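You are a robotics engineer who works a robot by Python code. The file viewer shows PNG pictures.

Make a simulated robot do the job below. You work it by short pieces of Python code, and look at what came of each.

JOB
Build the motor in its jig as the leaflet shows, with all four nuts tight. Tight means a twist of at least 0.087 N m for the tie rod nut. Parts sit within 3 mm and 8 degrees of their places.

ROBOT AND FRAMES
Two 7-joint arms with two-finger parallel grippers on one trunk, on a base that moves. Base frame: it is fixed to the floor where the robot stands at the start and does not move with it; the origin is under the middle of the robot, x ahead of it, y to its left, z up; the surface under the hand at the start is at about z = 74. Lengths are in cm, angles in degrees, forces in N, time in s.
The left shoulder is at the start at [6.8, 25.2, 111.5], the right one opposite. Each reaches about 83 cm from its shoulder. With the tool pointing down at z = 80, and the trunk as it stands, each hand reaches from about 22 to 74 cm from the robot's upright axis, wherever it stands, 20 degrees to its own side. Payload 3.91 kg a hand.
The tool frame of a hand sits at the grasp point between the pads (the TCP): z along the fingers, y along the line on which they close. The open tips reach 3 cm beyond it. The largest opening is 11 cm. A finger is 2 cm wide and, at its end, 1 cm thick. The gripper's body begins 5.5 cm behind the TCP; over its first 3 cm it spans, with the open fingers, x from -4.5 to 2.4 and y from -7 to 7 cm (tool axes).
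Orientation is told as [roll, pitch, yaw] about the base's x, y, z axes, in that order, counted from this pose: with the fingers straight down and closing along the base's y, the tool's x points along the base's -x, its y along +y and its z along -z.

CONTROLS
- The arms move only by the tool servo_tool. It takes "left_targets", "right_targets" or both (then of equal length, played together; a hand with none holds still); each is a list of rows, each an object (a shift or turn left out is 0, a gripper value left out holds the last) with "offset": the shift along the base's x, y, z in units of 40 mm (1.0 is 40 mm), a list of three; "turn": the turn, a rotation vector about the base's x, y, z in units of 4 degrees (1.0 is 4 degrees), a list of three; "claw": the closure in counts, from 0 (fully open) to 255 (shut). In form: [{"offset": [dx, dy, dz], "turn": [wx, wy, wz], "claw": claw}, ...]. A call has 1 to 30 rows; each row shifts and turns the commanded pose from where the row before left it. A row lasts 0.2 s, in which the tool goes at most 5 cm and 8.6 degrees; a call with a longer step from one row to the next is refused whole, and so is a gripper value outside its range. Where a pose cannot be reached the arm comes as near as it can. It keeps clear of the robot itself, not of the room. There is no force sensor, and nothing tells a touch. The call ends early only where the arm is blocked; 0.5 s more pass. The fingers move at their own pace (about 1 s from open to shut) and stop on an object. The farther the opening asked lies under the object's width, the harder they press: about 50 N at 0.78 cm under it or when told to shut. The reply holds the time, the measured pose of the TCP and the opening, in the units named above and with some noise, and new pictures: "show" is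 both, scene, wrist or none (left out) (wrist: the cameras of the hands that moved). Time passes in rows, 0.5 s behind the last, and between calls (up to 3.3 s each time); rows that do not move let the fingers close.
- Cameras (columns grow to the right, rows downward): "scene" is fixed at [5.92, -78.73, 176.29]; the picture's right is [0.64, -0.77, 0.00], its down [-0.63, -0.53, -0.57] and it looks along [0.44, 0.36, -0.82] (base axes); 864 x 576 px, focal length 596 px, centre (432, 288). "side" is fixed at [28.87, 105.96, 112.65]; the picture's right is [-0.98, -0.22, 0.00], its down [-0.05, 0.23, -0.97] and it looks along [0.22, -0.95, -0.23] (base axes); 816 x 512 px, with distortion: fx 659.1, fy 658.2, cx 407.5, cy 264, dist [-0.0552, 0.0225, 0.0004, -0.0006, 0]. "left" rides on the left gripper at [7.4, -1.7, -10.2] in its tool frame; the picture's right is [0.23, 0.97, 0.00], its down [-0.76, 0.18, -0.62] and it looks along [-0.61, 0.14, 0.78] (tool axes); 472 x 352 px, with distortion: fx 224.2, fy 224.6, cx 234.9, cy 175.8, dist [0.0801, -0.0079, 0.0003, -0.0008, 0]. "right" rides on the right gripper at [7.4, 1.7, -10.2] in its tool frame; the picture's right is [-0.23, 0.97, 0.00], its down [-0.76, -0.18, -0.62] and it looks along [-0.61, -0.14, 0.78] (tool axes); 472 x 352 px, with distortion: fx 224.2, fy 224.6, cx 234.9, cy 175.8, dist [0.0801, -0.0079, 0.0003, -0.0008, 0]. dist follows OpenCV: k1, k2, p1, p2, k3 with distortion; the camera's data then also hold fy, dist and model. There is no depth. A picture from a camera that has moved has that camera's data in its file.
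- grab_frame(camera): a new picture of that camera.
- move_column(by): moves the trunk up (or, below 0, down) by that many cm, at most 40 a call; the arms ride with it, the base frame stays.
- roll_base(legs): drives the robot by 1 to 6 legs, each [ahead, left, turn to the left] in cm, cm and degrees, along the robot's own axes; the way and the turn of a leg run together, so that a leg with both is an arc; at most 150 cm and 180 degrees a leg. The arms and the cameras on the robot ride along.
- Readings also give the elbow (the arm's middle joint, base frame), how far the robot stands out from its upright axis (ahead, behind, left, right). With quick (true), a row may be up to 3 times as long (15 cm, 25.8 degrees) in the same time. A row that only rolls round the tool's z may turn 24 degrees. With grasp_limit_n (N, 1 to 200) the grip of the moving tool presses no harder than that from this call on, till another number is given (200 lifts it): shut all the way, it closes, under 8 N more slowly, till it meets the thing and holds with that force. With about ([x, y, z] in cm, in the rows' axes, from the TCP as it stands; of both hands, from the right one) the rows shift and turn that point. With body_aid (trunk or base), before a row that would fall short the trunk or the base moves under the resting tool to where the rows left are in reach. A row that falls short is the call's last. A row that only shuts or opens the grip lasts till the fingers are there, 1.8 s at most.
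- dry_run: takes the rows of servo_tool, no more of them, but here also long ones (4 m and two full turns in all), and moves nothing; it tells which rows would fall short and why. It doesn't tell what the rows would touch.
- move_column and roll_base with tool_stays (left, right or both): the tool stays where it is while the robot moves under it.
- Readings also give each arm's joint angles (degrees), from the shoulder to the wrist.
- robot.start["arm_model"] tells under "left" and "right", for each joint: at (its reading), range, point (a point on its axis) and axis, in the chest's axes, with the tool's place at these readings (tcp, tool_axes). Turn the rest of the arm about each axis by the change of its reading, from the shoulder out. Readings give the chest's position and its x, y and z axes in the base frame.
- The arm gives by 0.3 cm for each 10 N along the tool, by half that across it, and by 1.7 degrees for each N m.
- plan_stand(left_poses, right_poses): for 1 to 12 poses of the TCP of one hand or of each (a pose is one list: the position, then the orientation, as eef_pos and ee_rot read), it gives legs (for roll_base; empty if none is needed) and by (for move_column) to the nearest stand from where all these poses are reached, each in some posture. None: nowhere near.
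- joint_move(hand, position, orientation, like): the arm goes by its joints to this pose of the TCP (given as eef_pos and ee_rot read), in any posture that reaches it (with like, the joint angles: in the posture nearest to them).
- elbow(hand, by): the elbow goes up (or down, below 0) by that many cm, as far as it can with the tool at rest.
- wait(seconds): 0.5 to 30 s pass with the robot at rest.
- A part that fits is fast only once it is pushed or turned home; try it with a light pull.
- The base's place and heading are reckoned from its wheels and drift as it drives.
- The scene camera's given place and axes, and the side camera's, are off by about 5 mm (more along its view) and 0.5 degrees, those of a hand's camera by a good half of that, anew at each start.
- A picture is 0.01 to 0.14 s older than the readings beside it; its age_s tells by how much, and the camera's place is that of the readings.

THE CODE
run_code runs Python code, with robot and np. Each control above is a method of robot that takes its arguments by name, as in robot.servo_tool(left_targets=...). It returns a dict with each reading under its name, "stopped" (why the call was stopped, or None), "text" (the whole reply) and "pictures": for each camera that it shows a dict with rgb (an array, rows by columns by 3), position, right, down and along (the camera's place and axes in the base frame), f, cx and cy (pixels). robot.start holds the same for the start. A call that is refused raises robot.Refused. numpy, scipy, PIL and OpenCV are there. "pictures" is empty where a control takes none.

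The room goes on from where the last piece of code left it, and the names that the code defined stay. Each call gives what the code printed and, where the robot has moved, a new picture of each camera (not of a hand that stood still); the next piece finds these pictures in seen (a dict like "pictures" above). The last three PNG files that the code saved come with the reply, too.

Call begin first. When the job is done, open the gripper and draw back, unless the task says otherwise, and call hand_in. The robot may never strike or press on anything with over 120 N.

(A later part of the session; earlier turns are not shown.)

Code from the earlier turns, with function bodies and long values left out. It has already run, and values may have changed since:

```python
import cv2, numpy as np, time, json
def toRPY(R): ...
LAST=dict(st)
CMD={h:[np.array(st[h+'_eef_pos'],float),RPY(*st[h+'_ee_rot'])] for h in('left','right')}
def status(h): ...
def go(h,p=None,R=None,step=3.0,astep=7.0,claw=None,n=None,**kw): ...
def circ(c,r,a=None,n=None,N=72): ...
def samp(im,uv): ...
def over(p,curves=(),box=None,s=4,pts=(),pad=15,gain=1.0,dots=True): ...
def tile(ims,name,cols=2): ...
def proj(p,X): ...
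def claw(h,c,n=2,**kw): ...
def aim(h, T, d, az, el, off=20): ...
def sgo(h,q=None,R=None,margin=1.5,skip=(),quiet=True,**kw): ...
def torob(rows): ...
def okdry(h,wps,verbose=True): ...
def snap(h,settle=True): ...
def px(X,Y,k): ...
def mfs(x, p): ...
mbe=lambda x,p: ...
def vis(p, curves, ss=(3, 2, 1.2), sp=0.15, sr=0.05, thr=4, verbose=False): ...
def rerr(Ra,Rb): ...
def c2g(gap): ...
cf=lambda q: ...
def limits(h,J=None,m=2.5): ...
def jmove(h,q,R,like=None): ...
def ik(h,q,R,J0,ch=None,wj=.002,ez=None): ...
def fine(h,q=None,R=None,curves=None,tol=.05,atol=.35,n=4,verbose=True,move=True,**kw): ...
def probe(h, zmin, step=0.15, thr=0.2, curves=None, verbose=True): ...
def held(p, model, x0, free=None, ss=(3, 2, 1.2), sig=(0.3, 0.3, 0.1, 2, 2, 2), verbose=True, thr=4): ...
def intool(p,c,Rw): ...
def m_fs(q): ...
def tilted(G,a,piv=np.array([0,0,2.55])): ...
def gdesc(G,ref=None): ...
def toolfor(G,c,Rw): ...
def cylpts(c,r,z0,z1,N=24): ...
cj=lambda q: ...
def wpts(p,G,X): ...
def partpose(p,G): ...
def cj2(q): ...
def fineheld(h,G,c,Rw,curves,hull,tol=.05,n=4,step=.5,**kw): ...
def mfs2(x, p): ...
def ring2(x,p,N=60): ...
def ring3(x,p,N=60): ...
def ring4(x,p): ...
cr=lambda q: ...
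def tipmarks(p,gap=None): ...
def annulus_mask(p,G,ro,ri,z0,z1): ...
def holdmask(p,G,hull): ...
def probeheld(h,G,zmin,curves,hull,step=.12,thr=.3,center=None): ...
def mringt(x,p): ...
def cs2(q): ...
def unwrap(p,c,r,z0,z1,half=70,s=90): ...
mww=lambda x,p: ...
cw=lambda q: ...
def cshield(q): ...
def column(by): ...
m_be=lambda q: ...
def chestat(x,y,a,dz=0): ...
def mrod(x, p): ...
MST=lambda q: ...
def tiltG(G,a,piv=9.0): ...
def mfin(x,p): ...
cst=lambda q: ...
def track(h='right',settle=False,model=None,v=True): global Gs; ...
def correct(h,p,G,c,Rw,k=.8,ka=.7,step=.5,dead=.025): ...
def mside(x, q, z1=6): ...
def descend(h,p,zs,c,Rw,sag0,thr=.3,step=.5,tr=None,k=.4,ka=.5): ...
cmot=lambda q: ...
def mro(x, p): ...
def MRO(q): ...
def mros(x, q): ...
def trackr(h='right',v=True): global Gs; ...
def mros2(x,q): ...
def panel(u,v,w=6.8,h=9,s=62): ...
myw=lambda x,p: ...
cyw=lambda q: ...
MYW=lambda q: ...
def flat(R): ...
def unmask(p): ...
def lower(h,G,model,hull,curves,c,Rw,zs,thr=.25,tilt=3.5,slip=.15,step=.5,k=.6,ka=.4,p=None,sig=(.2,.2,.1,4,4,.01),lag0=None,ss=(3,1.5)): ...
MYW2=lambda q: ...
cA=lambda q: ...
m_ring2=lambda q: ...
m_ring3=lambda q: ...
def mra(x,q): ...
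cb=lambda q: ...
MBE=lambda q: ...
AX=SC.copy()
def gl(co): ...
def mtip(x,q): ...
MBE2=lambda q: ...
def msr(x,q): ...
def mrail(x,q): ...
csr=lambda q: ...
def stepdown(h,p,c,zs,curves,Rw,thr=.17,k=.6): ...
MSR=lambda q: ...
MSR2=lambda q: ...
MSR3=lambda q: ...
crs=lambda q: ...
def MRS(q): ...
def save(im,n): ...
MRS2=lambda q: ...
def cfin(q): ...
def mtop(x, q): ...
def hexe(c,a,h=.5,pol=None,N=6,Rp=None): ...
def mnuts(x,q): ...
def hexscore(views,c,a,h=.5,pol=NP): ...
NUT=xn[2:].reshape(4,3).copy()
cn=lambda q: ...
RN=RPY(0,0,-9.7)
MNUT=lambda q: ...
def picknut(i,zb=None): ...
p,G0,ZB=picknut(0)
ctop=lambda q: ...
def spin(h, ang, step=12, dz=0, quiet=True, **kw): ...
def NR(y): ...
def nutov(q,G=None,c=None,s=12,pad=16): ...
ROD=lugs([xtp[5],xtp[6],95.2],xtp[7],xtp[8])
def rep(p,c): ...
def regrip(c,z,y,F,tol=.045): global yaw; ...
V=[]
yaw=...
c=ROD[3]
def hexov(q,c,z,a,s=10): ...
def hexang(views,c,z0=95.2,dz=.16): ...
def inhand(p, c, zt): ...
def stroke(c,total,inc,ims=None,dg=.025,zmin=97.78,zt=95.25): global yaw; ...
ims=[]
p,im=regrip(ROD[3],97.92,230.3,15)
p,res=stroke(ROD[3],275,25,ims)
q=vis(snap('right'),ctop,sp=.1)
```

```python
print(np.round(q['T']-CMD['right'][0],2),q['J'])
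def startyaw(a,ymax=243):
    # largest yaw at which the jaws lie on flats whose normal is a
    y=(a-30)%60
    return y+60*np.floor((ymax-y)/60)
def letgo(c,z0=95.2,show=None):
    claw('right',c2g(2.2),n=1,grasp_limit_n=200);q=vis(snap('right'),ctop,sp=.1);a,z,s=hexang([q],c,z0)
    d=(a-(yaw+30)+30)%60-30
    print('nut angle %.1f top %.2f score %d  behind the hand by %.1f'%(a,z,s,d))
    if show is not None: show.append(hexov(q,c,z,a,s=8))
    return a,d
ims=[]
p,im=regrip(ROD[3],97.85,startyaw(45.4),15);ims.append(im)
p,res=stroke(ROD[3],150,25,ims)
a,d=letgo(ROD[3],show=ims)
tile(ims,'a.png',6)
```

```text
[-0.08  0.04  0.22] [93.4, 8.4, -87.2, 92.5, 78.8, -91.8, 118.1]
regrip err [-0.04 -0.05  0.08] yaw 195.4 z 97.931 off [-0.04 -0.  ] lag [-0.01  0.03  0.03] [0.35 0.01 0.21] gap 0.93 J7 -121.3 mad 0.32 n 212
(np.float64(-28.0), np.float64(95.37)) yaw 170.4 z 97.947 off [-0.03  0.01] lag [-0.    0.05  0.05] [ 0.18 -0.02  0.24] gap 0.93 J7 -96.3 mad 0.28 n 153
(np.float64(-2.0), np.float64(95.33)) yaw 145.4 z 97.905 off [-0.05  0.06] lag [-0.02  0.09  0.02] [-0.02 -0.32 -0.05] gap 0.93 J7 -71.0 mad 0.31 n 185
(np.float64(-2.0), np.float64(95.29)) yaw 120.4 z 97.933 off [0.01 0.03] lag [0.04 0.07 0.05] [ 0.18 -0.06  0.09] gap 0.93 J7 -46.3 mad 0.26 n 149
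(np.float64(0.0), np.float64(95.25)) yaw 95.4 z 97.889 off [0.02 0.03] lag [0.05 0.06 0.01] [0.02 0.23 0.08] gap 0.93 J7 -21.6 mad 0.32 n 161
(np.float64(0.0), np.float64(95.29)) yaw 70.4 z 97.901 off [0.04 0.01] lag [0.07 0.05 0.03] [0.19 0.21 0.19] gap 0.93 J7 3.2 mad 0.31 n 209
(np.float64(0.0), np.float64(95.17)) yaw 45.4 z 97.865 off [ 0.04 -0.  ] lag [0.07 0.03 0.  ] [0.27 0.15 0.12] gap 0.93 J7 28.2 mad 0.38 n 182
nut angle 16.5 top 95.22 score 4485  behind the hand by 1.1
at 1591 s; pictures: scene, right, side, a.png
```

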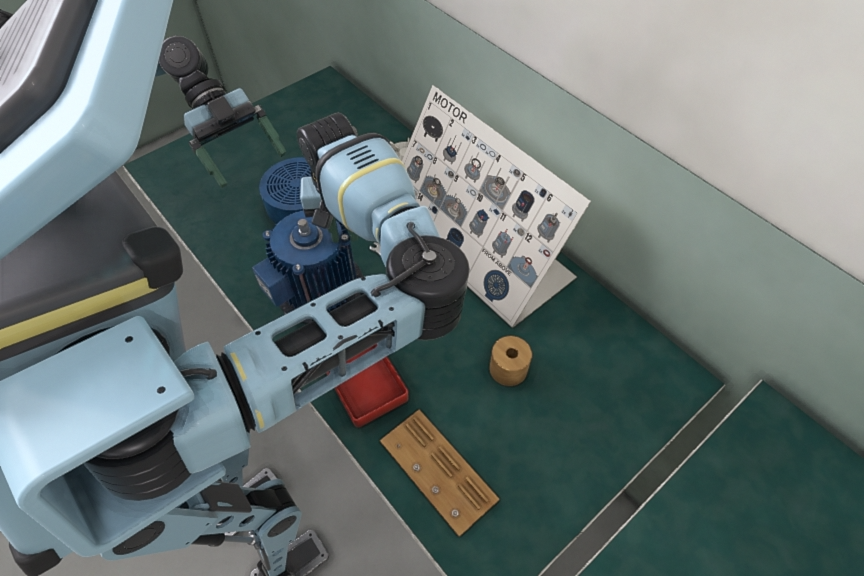

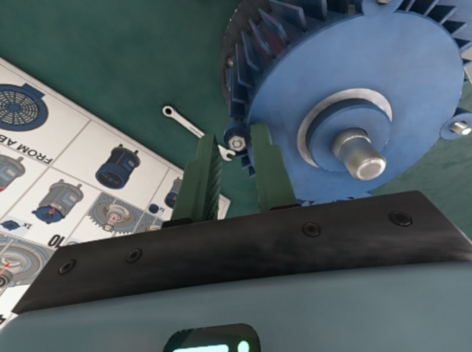

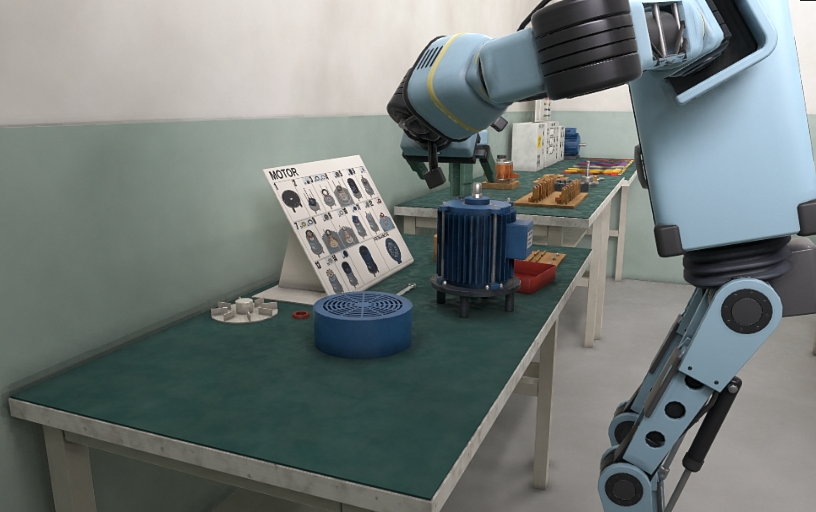

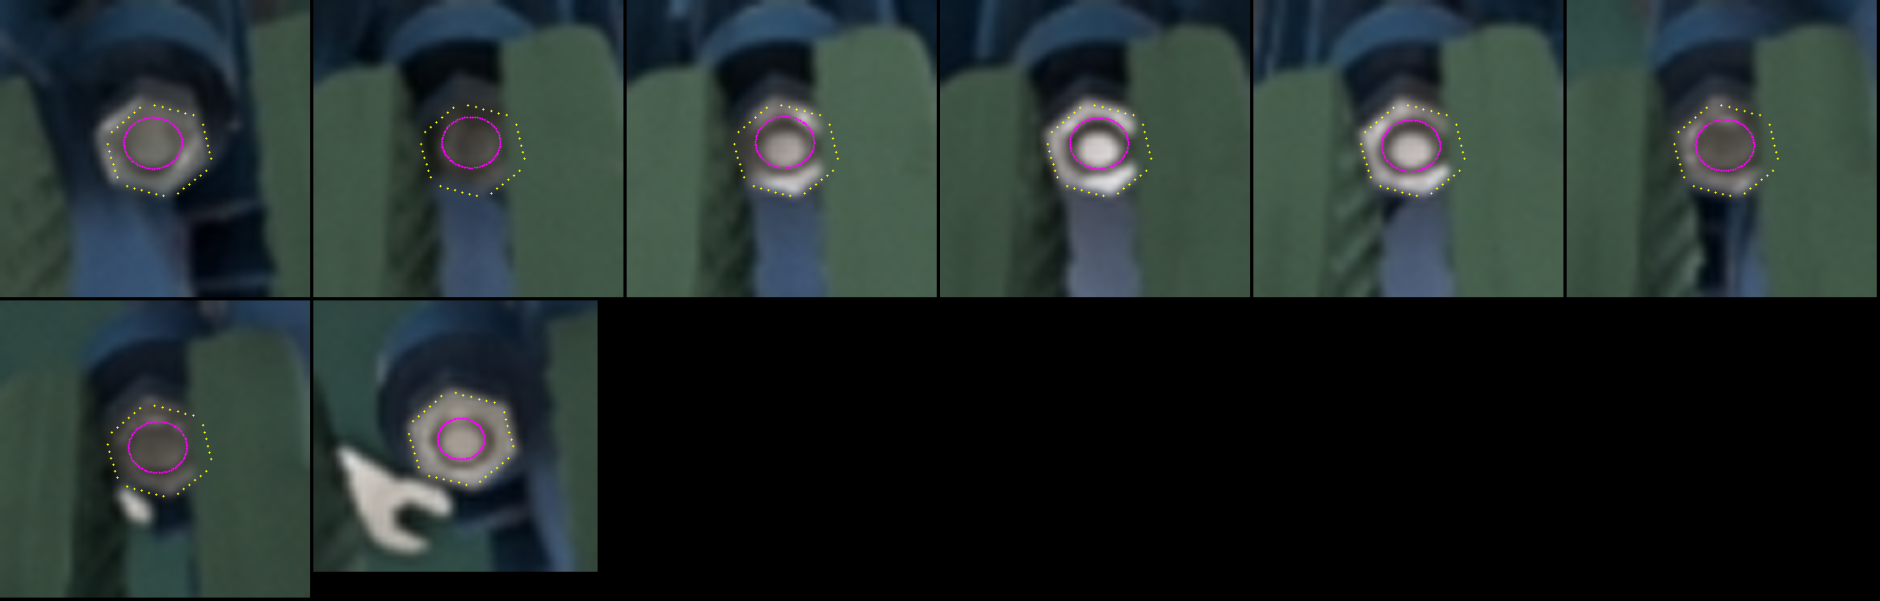

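```python
ims=[];tot=1325
p,im=regrip(ROD[3],97.82,startyaw((yaw+30)%60),15);ims.append(im);y0=yaw
p,res=stroke(ROD[3],160,20,ims,zt=95.2)
a,d=letgo(ROD[3],show=ims);tot+=y0-yaw-d;print(tot)
tile(ims,'a.png',6)
```

```text
regrip err [-0.01  0.05 -0.1 ] yaw 225.4 z 97.719 off [0.01 0.04] lag [ 0.01  0.01 -0.03] [-0.06 -0.1  -0.25] gap 0.93 J7 -150.8 mad 0.28 n 247
(np.float64(-4.0), np.float64(95.24)) yaw 205.4 z 97.711 off [0.01 0.04] lag [ 0.01  0.01 -0.04] [-0.06 -0.1  -0.27] gap 0.93 J7 -130.8 mad 0.24 n 220
(np.float64(-24.0), np.float64(95.28)) yaw 185.4 z 97.670 off [-0.    0.05] lag [-0.    0.01 -0.08] [-0.05 -0.15 -0.02] gap 0.93 J7 -111.0 mad 0.30 n 186
(np.float64(-2.0), np.float64(95.28)) yaw 165.4 z 97.709 off [0.02 0.03] lag [ 0.02 -0.   -0.04] [-0.2   0.01 -0.39] gap 0.93 J7 -90.9 mad 0.27 n 161
(np.float64(-8.0), np.float64(95.28)) yaw 145.4 z 97.713 off [0.03 0.04] lag [ 0.03  0.   -0.04] [-0.41 -0.02 -0.17] gap 0.93 J7 -71.1 mad 0.28 n 179
(np.float64(-2.0), np.float64(95.28)) yaw 125.4 z 97.688 off [0.03 0.04] lag [ 0.03  0.   -0.06] [-0.27  0.12 -0.38] gap 0.93 J7 -50.8 mad 0.21 n 155
(np.float64(-4.0), np.float64(95.24)) yaw 105.4 z 97.719 off [ 0.02 -0.  ] lag [ 0.03 -0.04 -0.03] [-0.28 -0.22 -0.07] gap 0.93 J7 -30.9 mad 0.32 n 148
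(np.float64(0.0), np.float64(95.24)) yaw 85.4 z 97.719 off [ 0.03 -0.02] lag [ 0.03 -0.06 -0.03] [-0.25  0.27 -0.36] gap 0.93 J7 -11.2 mad 0.29 n 171
(np.float64(-10.0), np.float64(95.28)) yaw 65.4 z 97.736 off [ 0.01 -0.03] lag [ 0.01 -0.06 -0.02] [-0.18  0.06 -0.37] gap 0.93 J7 8.8 mad 0.29 n 201
nut angle 36.0 top 95.22 score 4924  behind the hand by 0.6
1484.4
at 1614 s; pictures: scene, right, side, a.png
```

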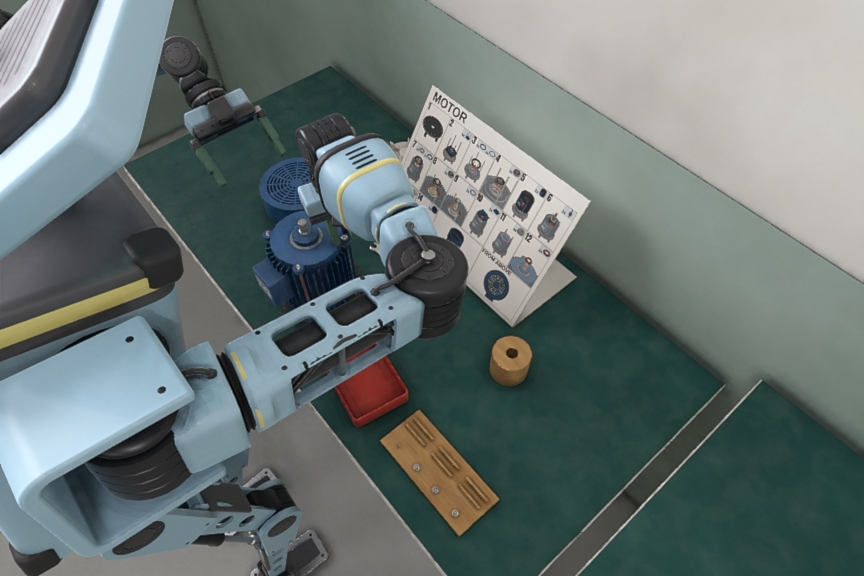

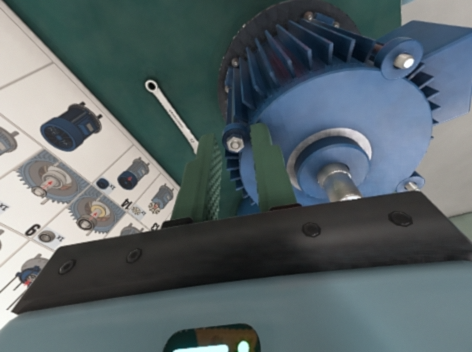

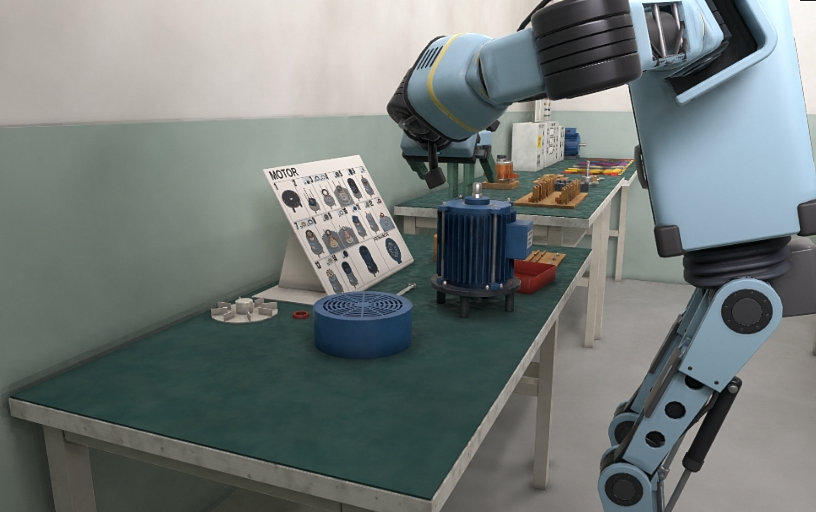

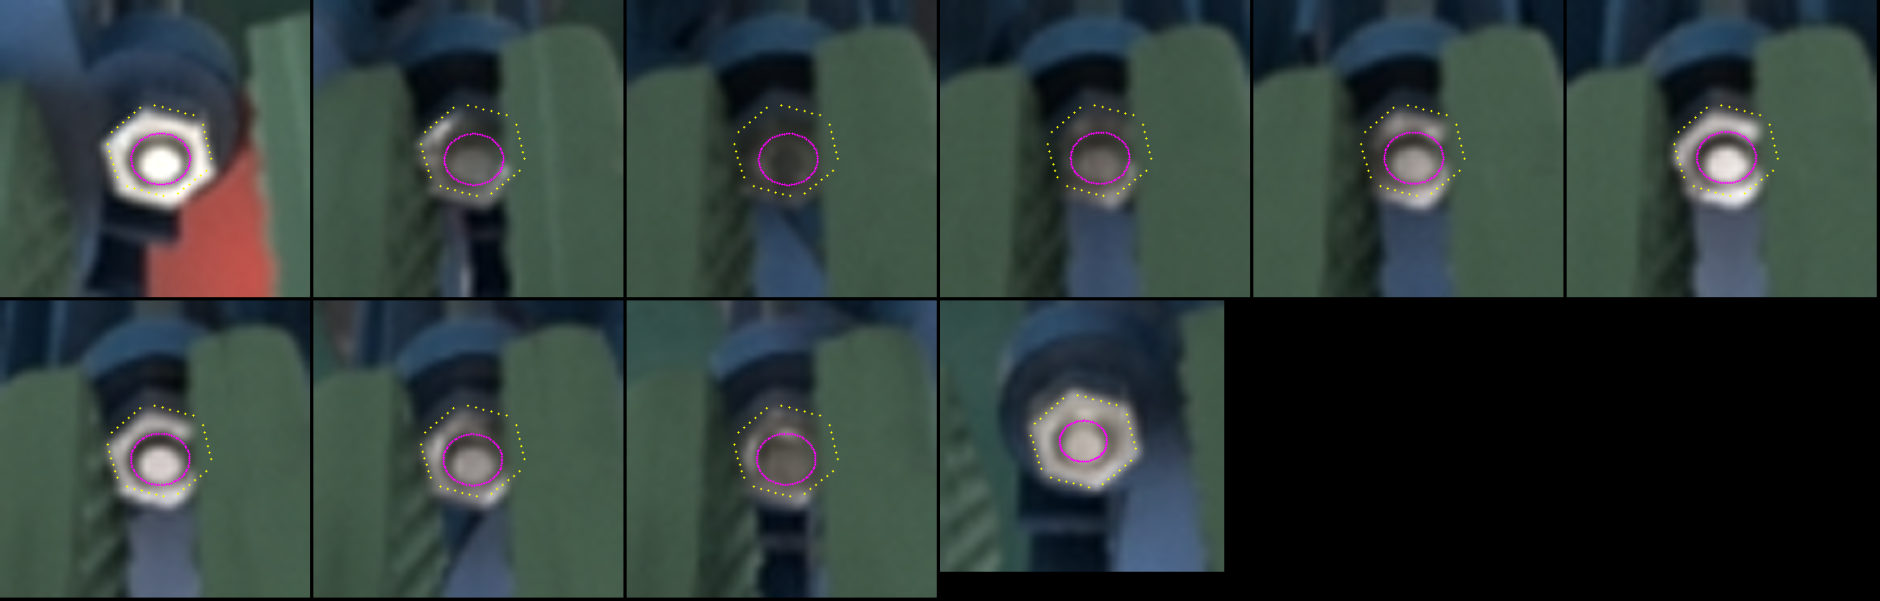

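```python
ims=[]
for k in range(2):
    p,im=regrip(ROD[3],97.84,startyaw((yaw+30)%60),15);ims.append(im);y0=yaw
    p,res=stroke(ROD[3],140,20,None,zt=95.2)
    a,d=letgo(ROD[3],show=ims);tot+=y0-yaw-d;print(tot)
    if res or abs(d)>4: break
tile(ims,'a.png',6)
```

```text
regrip err [-0.01 -0.03 -0.  ] yaw 185.4 z 97.799 off [-0.02  0.03] lag [-0.01  0.07 -0.04] [ 0.16 -0.   -0.04] gap 0.9 J7 -111.1 mad 0.28 n 178
(np.float64(0.0), np.float64(95.2)) yaw 165.4 z 97.831 off [0.01 0.01] lag [ 0.02  0.05 -0.  ] [ 0.22  0.07 -0.36] gap 0.9 J7 -90.8 mad 0.30 n 157
(np.float64(-2.0), np.float64(95.2)) yaw 145.4 z 97.810 off [0.   0.04] lag [ 0.02  0.07 -0.02] [-0.04 -0.07 -0.37] gap 0.9 J7 -70.6 mad 0.32 n 201
(np.float64(-2.0), np.float64(95.2)) yaw 125.4 z 97.838 off [0.02 0.02] lag [0.04 0.05 0.02] [-0.07 -0.   -0.11] gap 0.9 J7 -50.9 mad 0.25 n 161
(np.float64(0.0), np.float64(95.2)) yaw 105.4 z 97.831 off [0.03 0.02] lag [0.04 0.05 0.02] [-0.21  0.22 -0.34] gap 0.9 J7 -31.0 mad 0.27 n 147
(np.float64(0.0), np.float64(95.2)) yaw 85.4 z 97.796 off [0.01 0.01] lag [ 0.03  0.05 -0.01] [ 0.04  0.1  -0.08] gap 0.9 J7 -11.2 mad 0.32 n 175
(np.float64(0.0), np.float64(95.2)) yaw 65.4 z 97.802 off [ 0.01 -0.01] lag [ 0.03  0.02 -0.  ] [ 0.14  0.21 -0.35] gap 0.9 J7 8.9 mad 0.28 n 209
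(np.float64(0.0), np.float64(95.04)) yaw 45.4 z 97.794 off [ 0.   -0.01] lag [ 0.02  0.02 -0.  ] [-0.04 -0.12 -0.2 ] gap 0.9 J7 29.1 mad 0.33 n 173
nut angle 14.0 top 95.11 score 4207  behind the hand by -1.4
1625.8000000000002
regrip err [-0.01  0.03  0.01] yaw 225.4 z 97.861 off [0.   0.03] lag [0.01 0.   0.01] [-0.01 -0.12 -0.12] gap 0.91 J7 -150.8 mad 0.25 n 246
(np.float64(-2.0), np.float64(95.16)) yaw 205.4 z 97.849 off [0.   0.02] lag [ 0.01 -0.01  0.01] [ 0.1  -0.16 -0.14] gap 0.91 J7 -130.8 mad 0.30 n 226
(np.float64(-18.0), np.float64(95.2)) yaw 185.4 z 97.802 off [-0.01  0.05] lag [-0.    0.01 -0.04] [ 0.04 -0.13 -0.1 ] gap 0.91 J7 -110.8 mad 0.28 n 188
(np.float64(-2.0), np.float64(95.16)) yaw 165.4 z 97.823 off [0.01 0.04] lag [ 0.01  0.01 -0.01] [-0.14 -0.05 -0.33] gap 0.91 J7 -90.7 mad 0.30 n 152
(np.float64(-2.0), np.float64(95.2)) yaw 145.4 z 97.809 off [-0.01  0.03] lag [ 0.   -0.   -0.02] [ 0.   -0.33  0.  ] gap 0.91 J7 -71.0 mad 0.34 n 184
(np.float64(-2.0), np.float64(95.2)) yaw 125.4 z 97.812 off [0.03 0.02] lag [ 0.03 -0.01 -0.01] [ 0.08 -0.09 -0.4 ] gap 0.91 J7 -50.7 mad 0.23 n 163
(np.float64(0.0), np.float64(95.16)) yaw 105.4 z 97.814 off [ 0.01 -0.  ] lag [ 0.02 -0.04 -0.  ] [-0.14 -0.22 -0.32] gap 0.91 J7 -30.5 mad 0.29 n 139
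(np.float64(0.0), np.float64(95.16)) yaw 85.4 z 97.806 off [ 0.01 -0.01] lag [ 0.02 -0.04 -0.  ] [ 0.03 -0.12 -0.23] gap 0.91 J7 -10.8 mad 0.27 n 161
nut angle 56.0 top 95.14 score 5459  behind the hand by 0.6
1765.2000000000003
at 1653 s; pictures: scene, right, side, a.png
```

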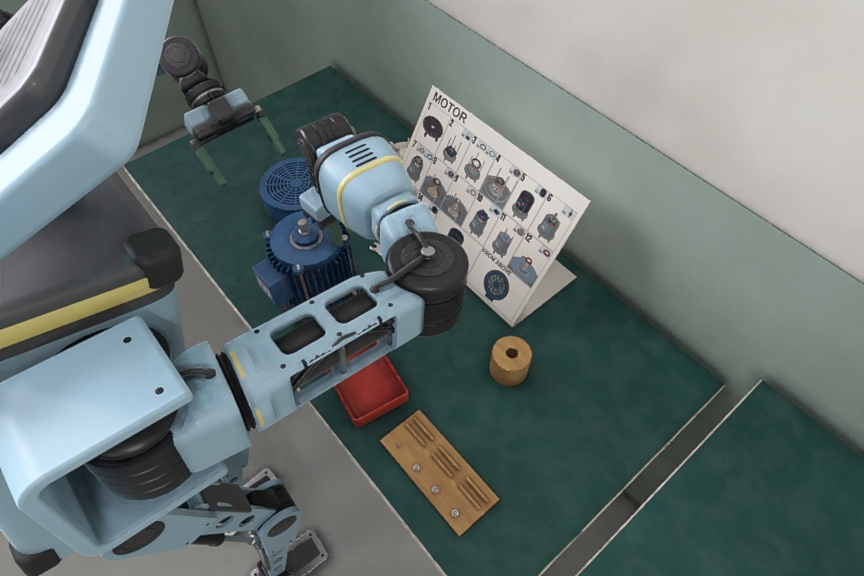

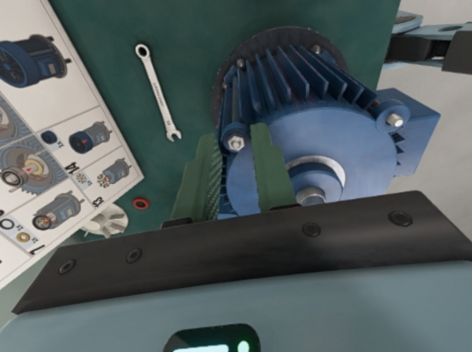

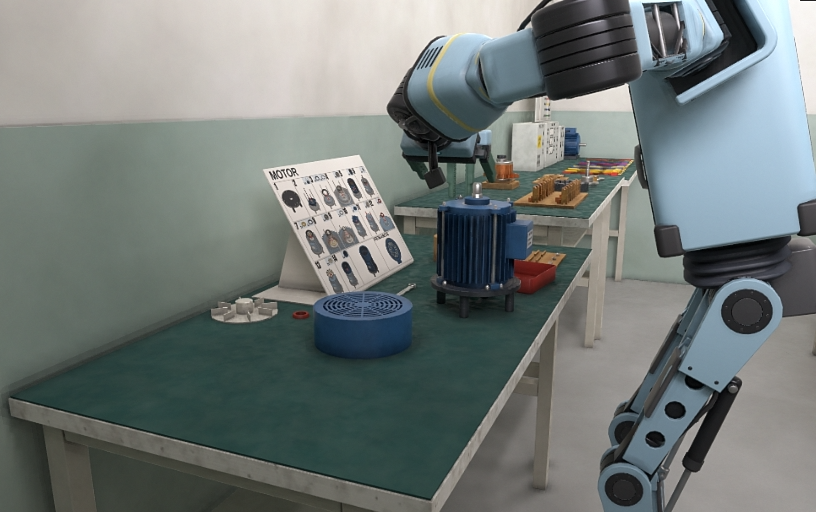

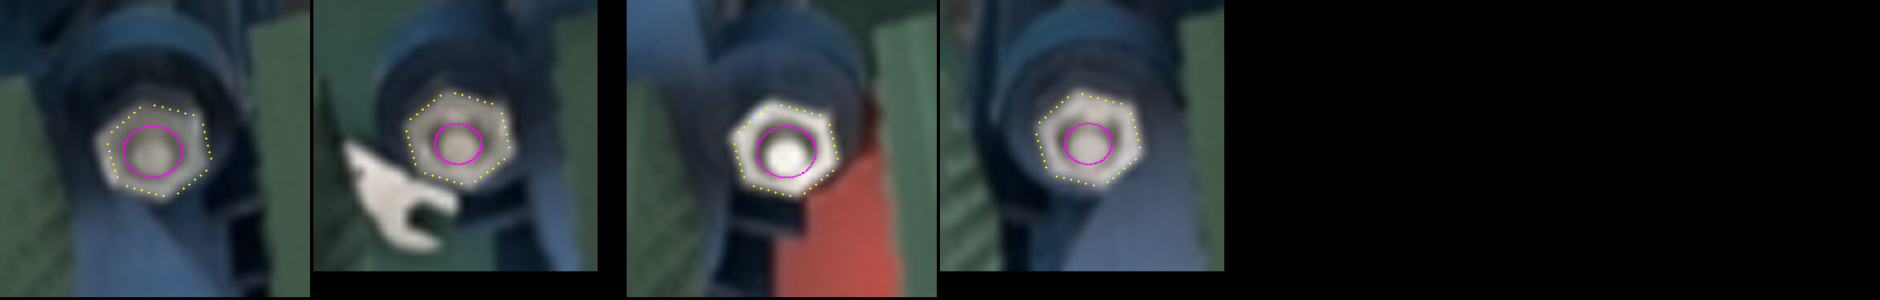

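```python
ims=[]
for k in range(2):
    p,im=regrip(ROD[3],97.82,startyaw((yaw+30)%60),15);ims.append(im);y0=yaw
    p,res=stroke(ROD[3],135,15,ims,zt=95.15)
    a,d=letgo(ROD[3],show=ims);tot+=y0-yaw-d;print(tot)
    if res or abs(d)>4: break
tile(ims,'a.png',6)
```

```text
regrip err [ 0.   -0.04  0.02] yaw 205.4 z 97.874 off [0.01 0.02] lag [0.   0.06 0.04] [ 0.1   0.22 -0.05] gap 0.89 J7 -131.1 mad 0.29 n 223
(np.float64(-4.0), np.float64(95.15)) yaw 190.4 z 97.826 off [-0.03  0.02] lag [-0.03  0.06 -0.01] [ 0.15 -0.16 -0.12] gap 0.89 J7 -115.7 mad 0.32 n 210
(np.float64(-14.0), np.float64(94.99)) yaw 175.4 z 97.787 off [-0.05  0.04] lag [-0.05  0.08 -0.04] [0.13 0.15 0.17] gap 0.89 J7 -101.4 mad 0.36 n 173
(np.float64(-8.0), np.float64(95.15)) yaw 160.4 z 97.796 off [-0.04  0.05] lag [-0.04  0.09 -0.03] [ 0.08  0.09 -0.07] gap 0.89 J7 -86.1 mad 0.30 n 182
(np.float64(0.0), np.float64(95.15)) yaw 145.4 z 97.823 off [-0.02  0.03] lag [-0.02  0.06  0.  ] [ 0.15 -0.3   0.01] gap 0.9 J7 -70.9 mad 0.30 n 188
(np.float64(-2.0), np.float64(95.15)) yaw 130.4 z 97.825 off [0.   0.02] lag [0.   0.06 0.01] [ 0.25 -0.17  0.26] gap 0.9 J7 -56.0 mad 0.22 n 158
(np.float64(0.0), np.float64(95.15)) yaw 115.4 z 97.787 off [-0.    0.04] lag [-0.    0.07 -0.02] [ 0.21 -0.16  0.08] gap 0.92 J7 -41.1 mad 0.33 n 147
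RESISTS
nut angle 27.5 top 95.14 score 7248  behind the hand by 2.1
1853.1000000000004
at 1669 s; pictures: scene, right, side, a.png
```

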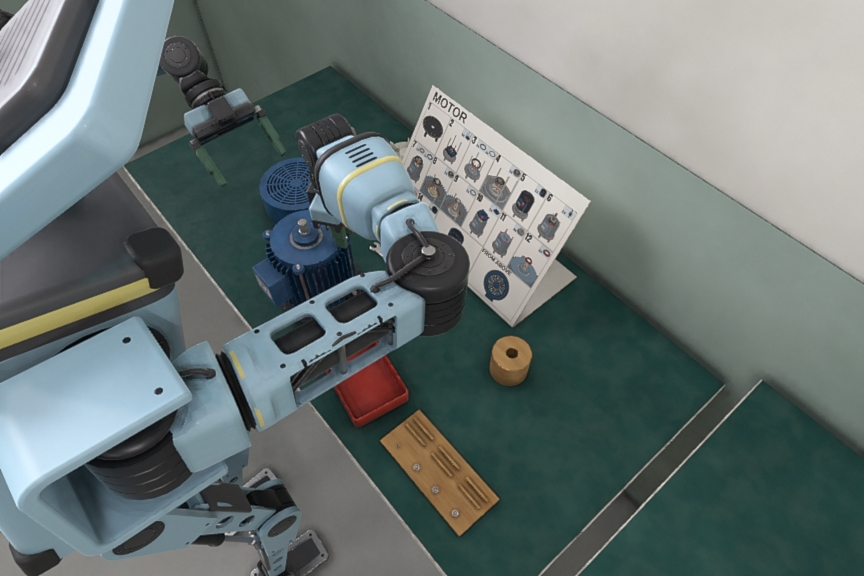

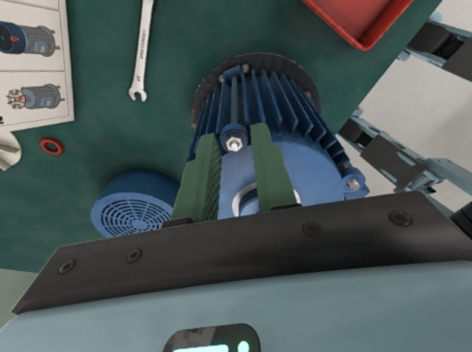

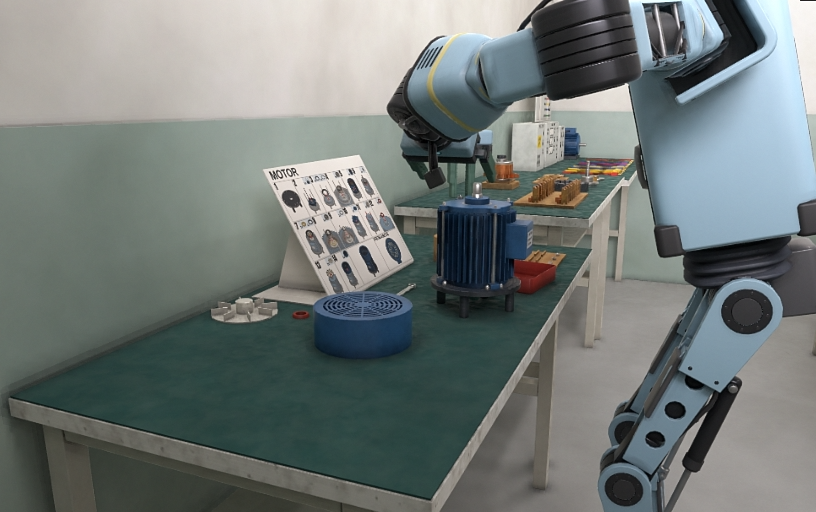

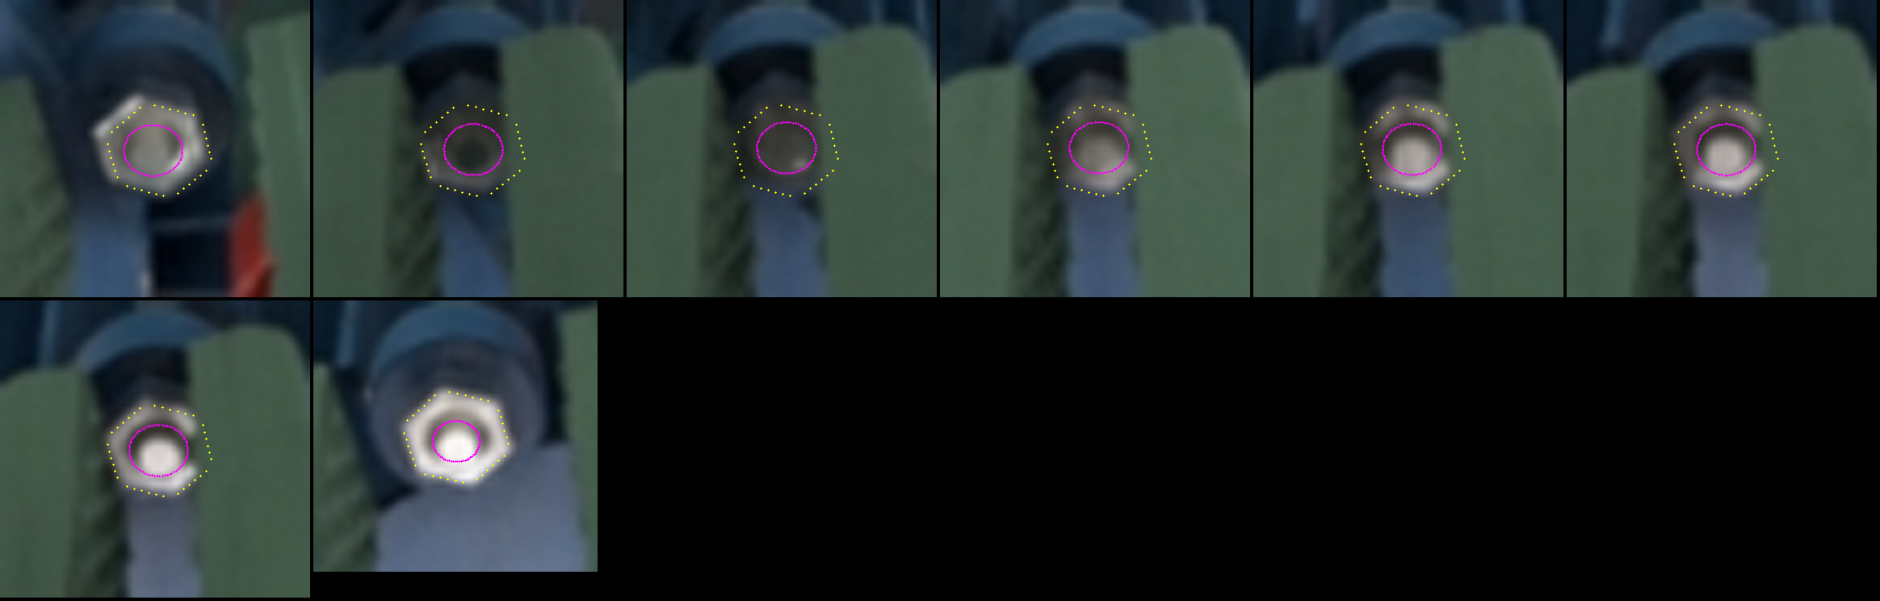

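```python
NUTA={3:a}
go('right',CMD['right'][0]+[0,0,3],step=1,quiet=True)
spin('right',-9.7-yaw,step=20);yaw=-9.7
sgo('right',[*ROD[3][:2],104],RN,skip=('rods','motor'))
q,R=aim('left',[*AX,95],38,-100,14);print(q,okdry('left',[(q,R)]))
sgo('left',q,R);status('left')
def toboard(i):
    sgo('right',[32,-48,104],RN);sgo('right',[*NUT[i,:2],84],RN)
toboard(1)
p,G0,ZB=picknut(1,ZB)
tile([nutov(p,s=12)],'a.png',1)
```

```text
[ 46.51   5.22 104.52] True
left pos [ 46.63   5.27 104.68] rpy [   0.  -56. -100.] gap 10.99 err [0.11 0.05 0.16] [-0.    0.    0.11] J [71.1, 86.2, -68.6, 112.0, 140.4, -62.7, -83.9] t 1673.2
fine right [ 29.22 -56.29  78.8 ] err [-0.009, -0.018, 0.008] [-0.1   0.05  0.13] it 1 mad 0.13 n 108 [72.3, 65.9, -103.2, 119.6, 54.1, -62.0, 64.2] [12.02, -76.12, 113.73]
z 78.03 off [-0.01  0.01] [-0.11  0.1   0.14] lag [0.   0.02 0.05]
z 77.77 off [-0.   -0.02] [-0.16  0.01  0.12] lag [ 0.   -0.    0.08]
0.91
  t [-0.0, 0.026, 2.61] axis in tool [-0.02, -0.16] lug az -179.88
at 1689 s; pictures: scene, right, left, side, a.png
```

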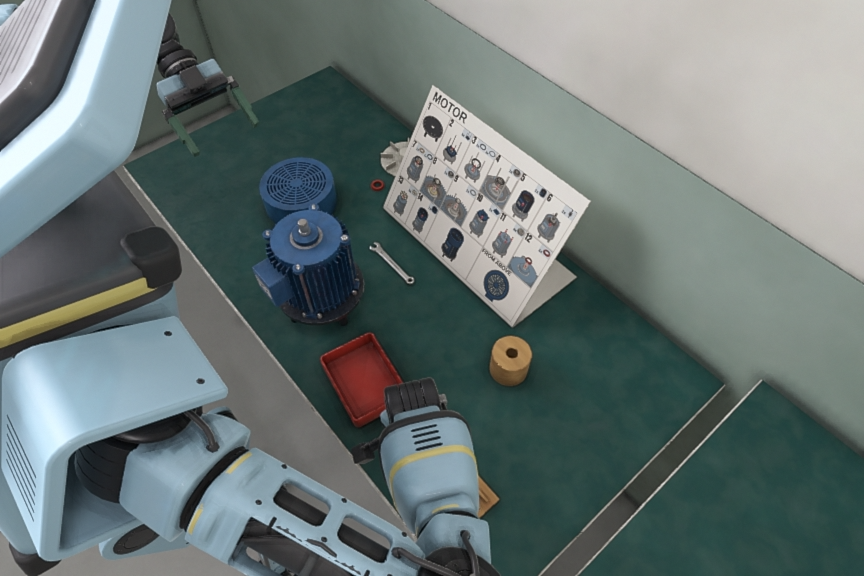

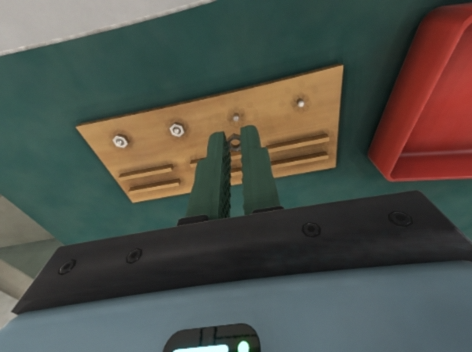

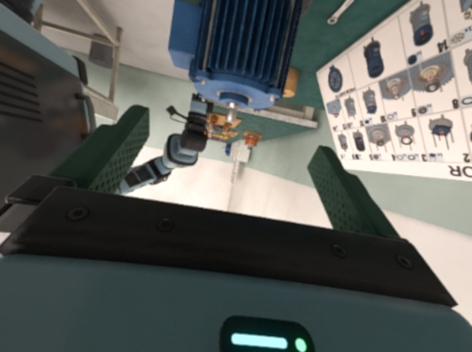

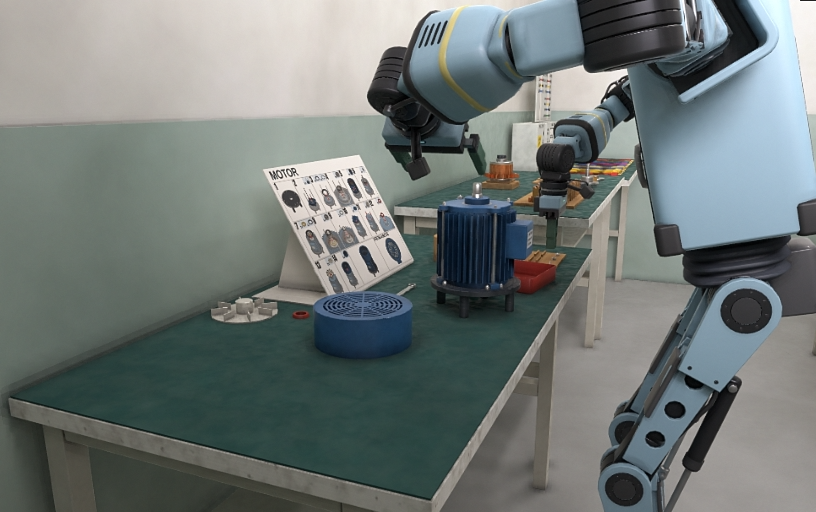

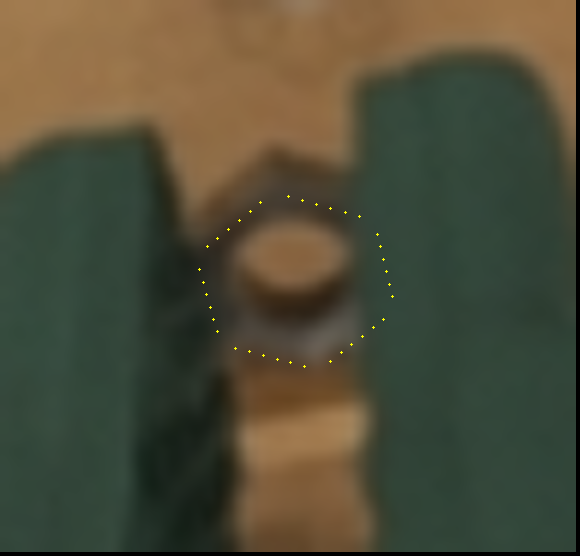

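```python
def torod(k):
    global yaw
    sgo('right',[32,-48,104],RN);sgo('right',[*ROD[k][:2],104],RN);yaw=-9.7
    sgo('right',[*ROD[k][:2],100.3],RN,skip=('rods','motor'));status('right')
    j7=LAST['right_joint angles'][6];y=yaw+j7+158
    print('start yaw',y);return y
y=torod(1)
for yy in (80,170,y): print(ik('right',np.array([*ROD[1][:2],98]),NR(yy),np.array(LAST['right_joint angles'])-[0,0,0,0,0,0,yy+9.7])[:2])
ax=np.array([0,0,1.])
r=robot.dry_run(right_targets=torob([{'turn':(ax*(y-yaw)/14/4).tolist()} for i in range(14)]));print(r['text'])
```

```text
right pos [ 39.35 -12.78 100.25] rpy [-0.3  0.1 -9.7] gap 0.91 err [-0.1   0.11 -0.05] [-0.28  0.15  0.11] J [99.1, -7.5, -91.3, 93.8, 84.5, -89.9, 101.0] t 1694.7
start yaw 249.3
(array([ 97.19,  -7.4 , -93.4 ,  93.3 ,  82.46, -88.02,  11.08]), np.float64(4.300356337801482e-05))
(array([ 97.19,  -7.42, -93.4 ,  93.27,  82.46, -88.02, -78.94]), np.float64(4.265986631062113e-05))
(array([  97.19,   -7.43,  -93.4 ,   93.26,   82.46,  -88.02, -158.23]), np.float64(4.266820220603914e-05))
every row is in reach
at 1695 s; pictures: scene, right, side
```

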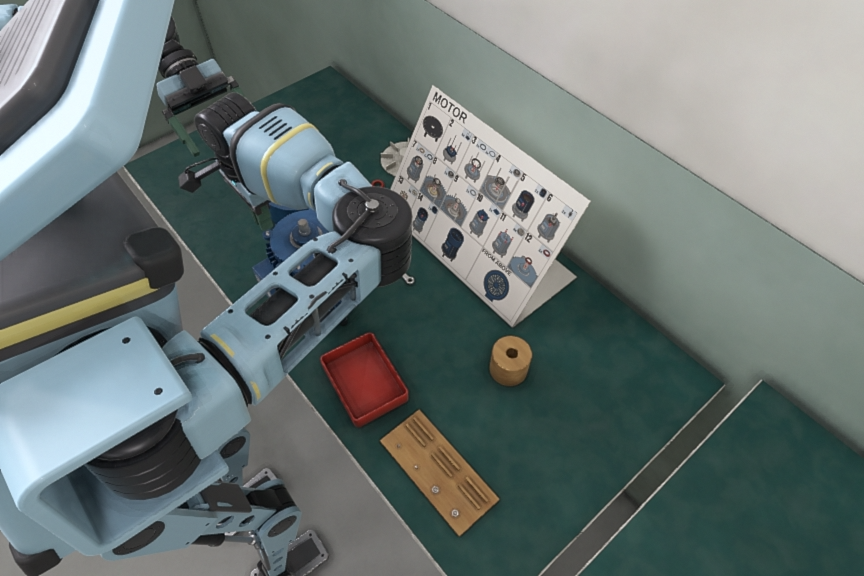

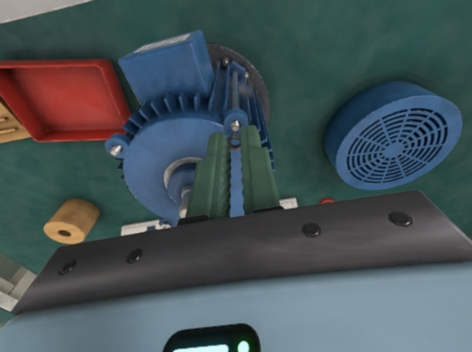

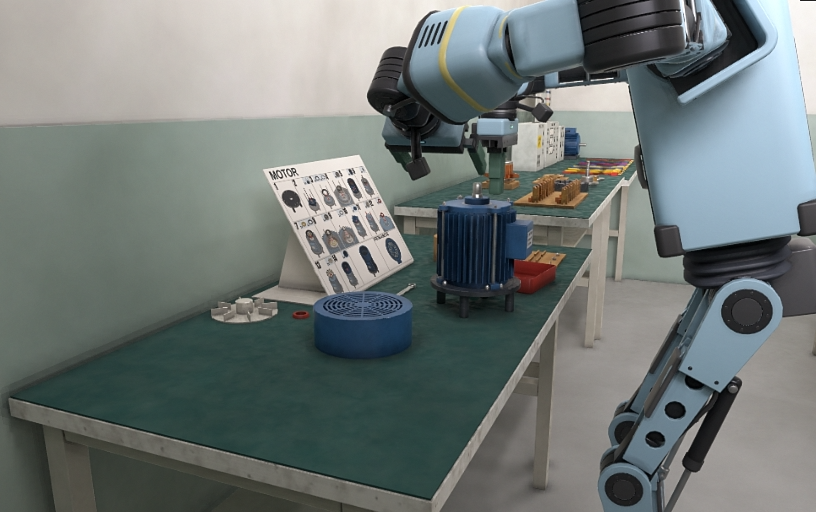

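```python
def startnut(k,y):
    global yaw
    c=ROD[k]
    go('right',[*c[:2],99.4],step=.5,quiet=True)
    V=[];n=4;d=(y-yaw)/n
    for i in range(n):
        spin('right',d,step=20);yaw+=d;V.append(vis(snap('right'),ctop,sp=.1))
    ims=[over(q,[circ(c,.3)],s=8,pad=16) for q in V]
    p=fine('right',[*c[:2],98.9],NR(yaw),curves=ctop,step=.4,tol=.035,n=4);ims.append(nutov(p,c=c,s=8))
    for z in [98.6,98.42,98.3,98.2,98.1,98.02,97.95]:
        p,hit=stepdown('right',p,c,[z],ctop,NR(yaw),thr=.15);ims.append(nutov(p,c=c,s=8))
        lag=(p['T']-CMD['right'][0])[2]
        if hit or lag>.12 and z<98.25: break
    tile(ims,'a.png',6)
    return p
p=startnut(1,y)
```

```text
fine right [ 39.45 -12.9   98.9 ] err [0.003, -0.003, 0.019] [-0.12 -0.05 -0.1 ] it 0 mad 0.36 n 247 [102.8, -7.9, -96.6, 93.5, 87.6, -83.9, -157.5] [37.34, -43.5, 121.19]
z 98.58 off [-0.08 -0.06] [-0.1   0.01 -0.13] lag [-0.08 -0.06 -0.02]
z 98.35 off [-0.01 -0.01] [-0.11 -0.06 -0.09] lag [-0.06 -0.04 -0.09]
z 98.36 off [-0.01 -0.01] [-0.11 -0.05 -0.1 ] lag [-0.06 -0.04 -0.02]
z 98.16 off [-0.02 -0.05] [-0.15 -0.02 -0.08] lag [-0.08 -0.09 -0.06]
z 98.17 off [-0.03 -0.05] [-0.15 -0.03 -0.08] lag [-0.09 -0.11  0.  ]
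z 98.16 off [-0.02 -0.05] [-0.24 -0.01 -0.1 ] lag [-0.11 -0.14  0.14]
at 1709 s; pictures: scene, right, side, a.png
```

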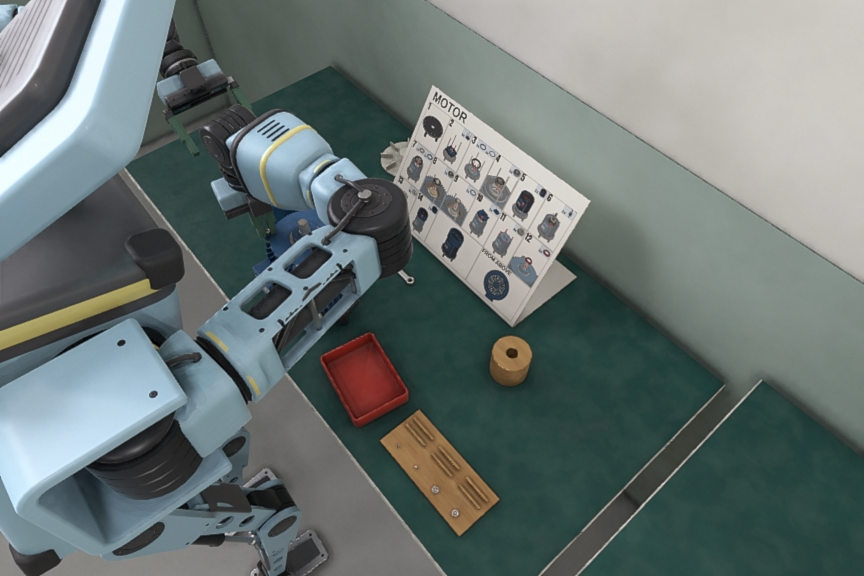

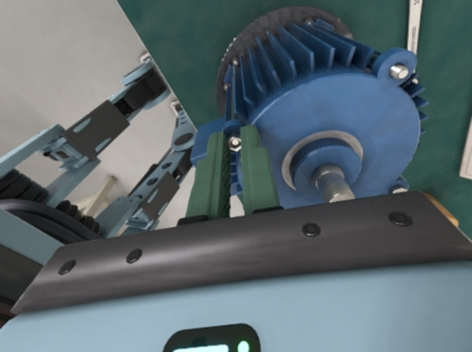

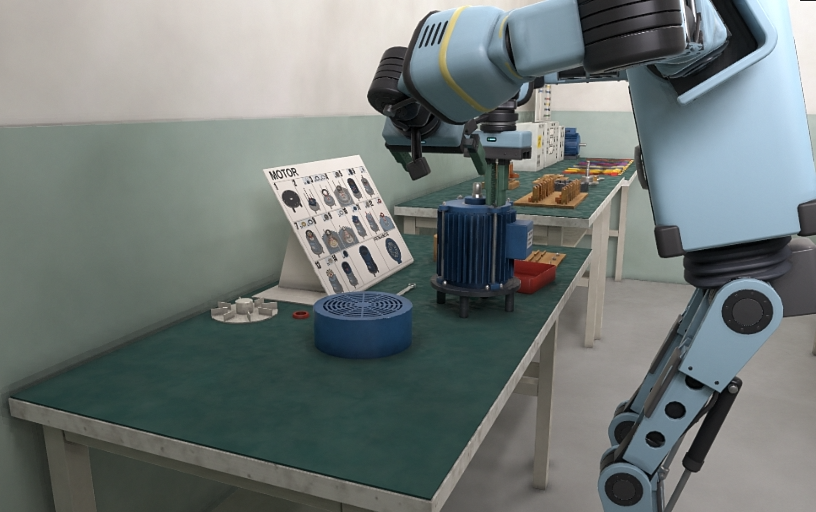

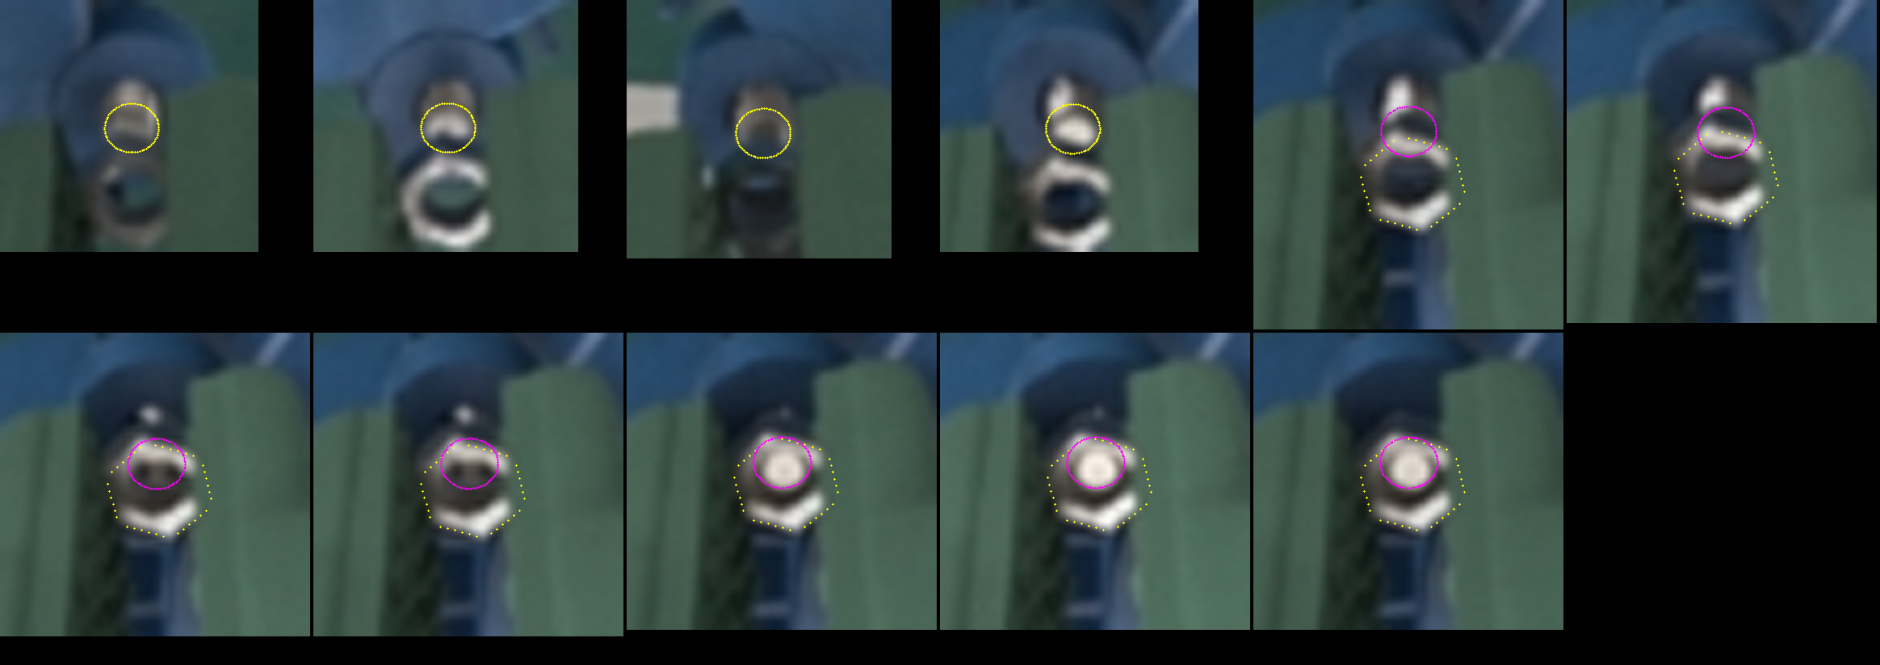

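```python
def firststroke(k,p):
    global yaw
    c=ROD[k];lag=p['T']-CMD['right'][0]
    go('right',CMD['right'][0]+[.7*lag[0],.7*lag[1],0],quiet=True);ims=[]
    for i in range(4):
        r=spin('right',-75,step=8.5,dz=-.02);yaw-=75
        p=vis(snap('right'),ctop,sp=.1);rep(p,c);ims.append(nutov(p,c=c,s=8))
        if r['stopped'] or p['gap']>1.0: raise RuntimeError('resists')
    z0=p['T'][2];l=(p['T']-CMD['right'][0])[2]
    go('right',CMD['right'][0]+[0,0,l+.27],quiet=True,step=.12);p=vis(snap('right'),ctop,sp=.1);rep(p,c);ims.append(nutov(p,c=c,s=8));ok=p['T'][2]<z0+.06
    go('right',CMD['right'][0]-[0,0,.27],quiet=True);tile(ims,'a.png',6);print('holds' if ok else 'NOT ENGAGED')
    return ok
ok=firststroke(1,p)
```

```text
yaw 174.3 z 98.120 off [-0.01  0.02] lag [-0.02  0.02  0.12] [-0.11  0.08  0.1 ] gap 0.91 J7 -83.1 mad 0.39 n 158
yaw 99.3 z 98.108 off [0.02 0.02] lag [0.01 0.03 0.13] [-0.04 -0.03 -0.1 ] gap 0.91 J7 -8.0 mad 0.32 n 173
yaw 24.3 z 98.104 off [ 0.07 -0.05] lag [ 0.06 -0.05  0.15] [0.34 0.02 0.31] gap 0.91 J7 66.1 mad 0.32 n 248
yaw -50.7 z 98.084 off [ 0.01 -0.09] lag [ 0.01 -0.09  0.15] [-0.05 -0.09  0.3 ] gap 0.91 J7 140.5 mad 0.26 n 189
yaw -50.7 z 98.080 off [ 0.02 -0.09] lag [ 0.01 -0.09 -0.27] [-0.05 -0.07  0.32] gap 0.91 J7 140.5 mad 0.25 n 192
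holds
at 1722 s; pictures: scene, right, side, a.png
```

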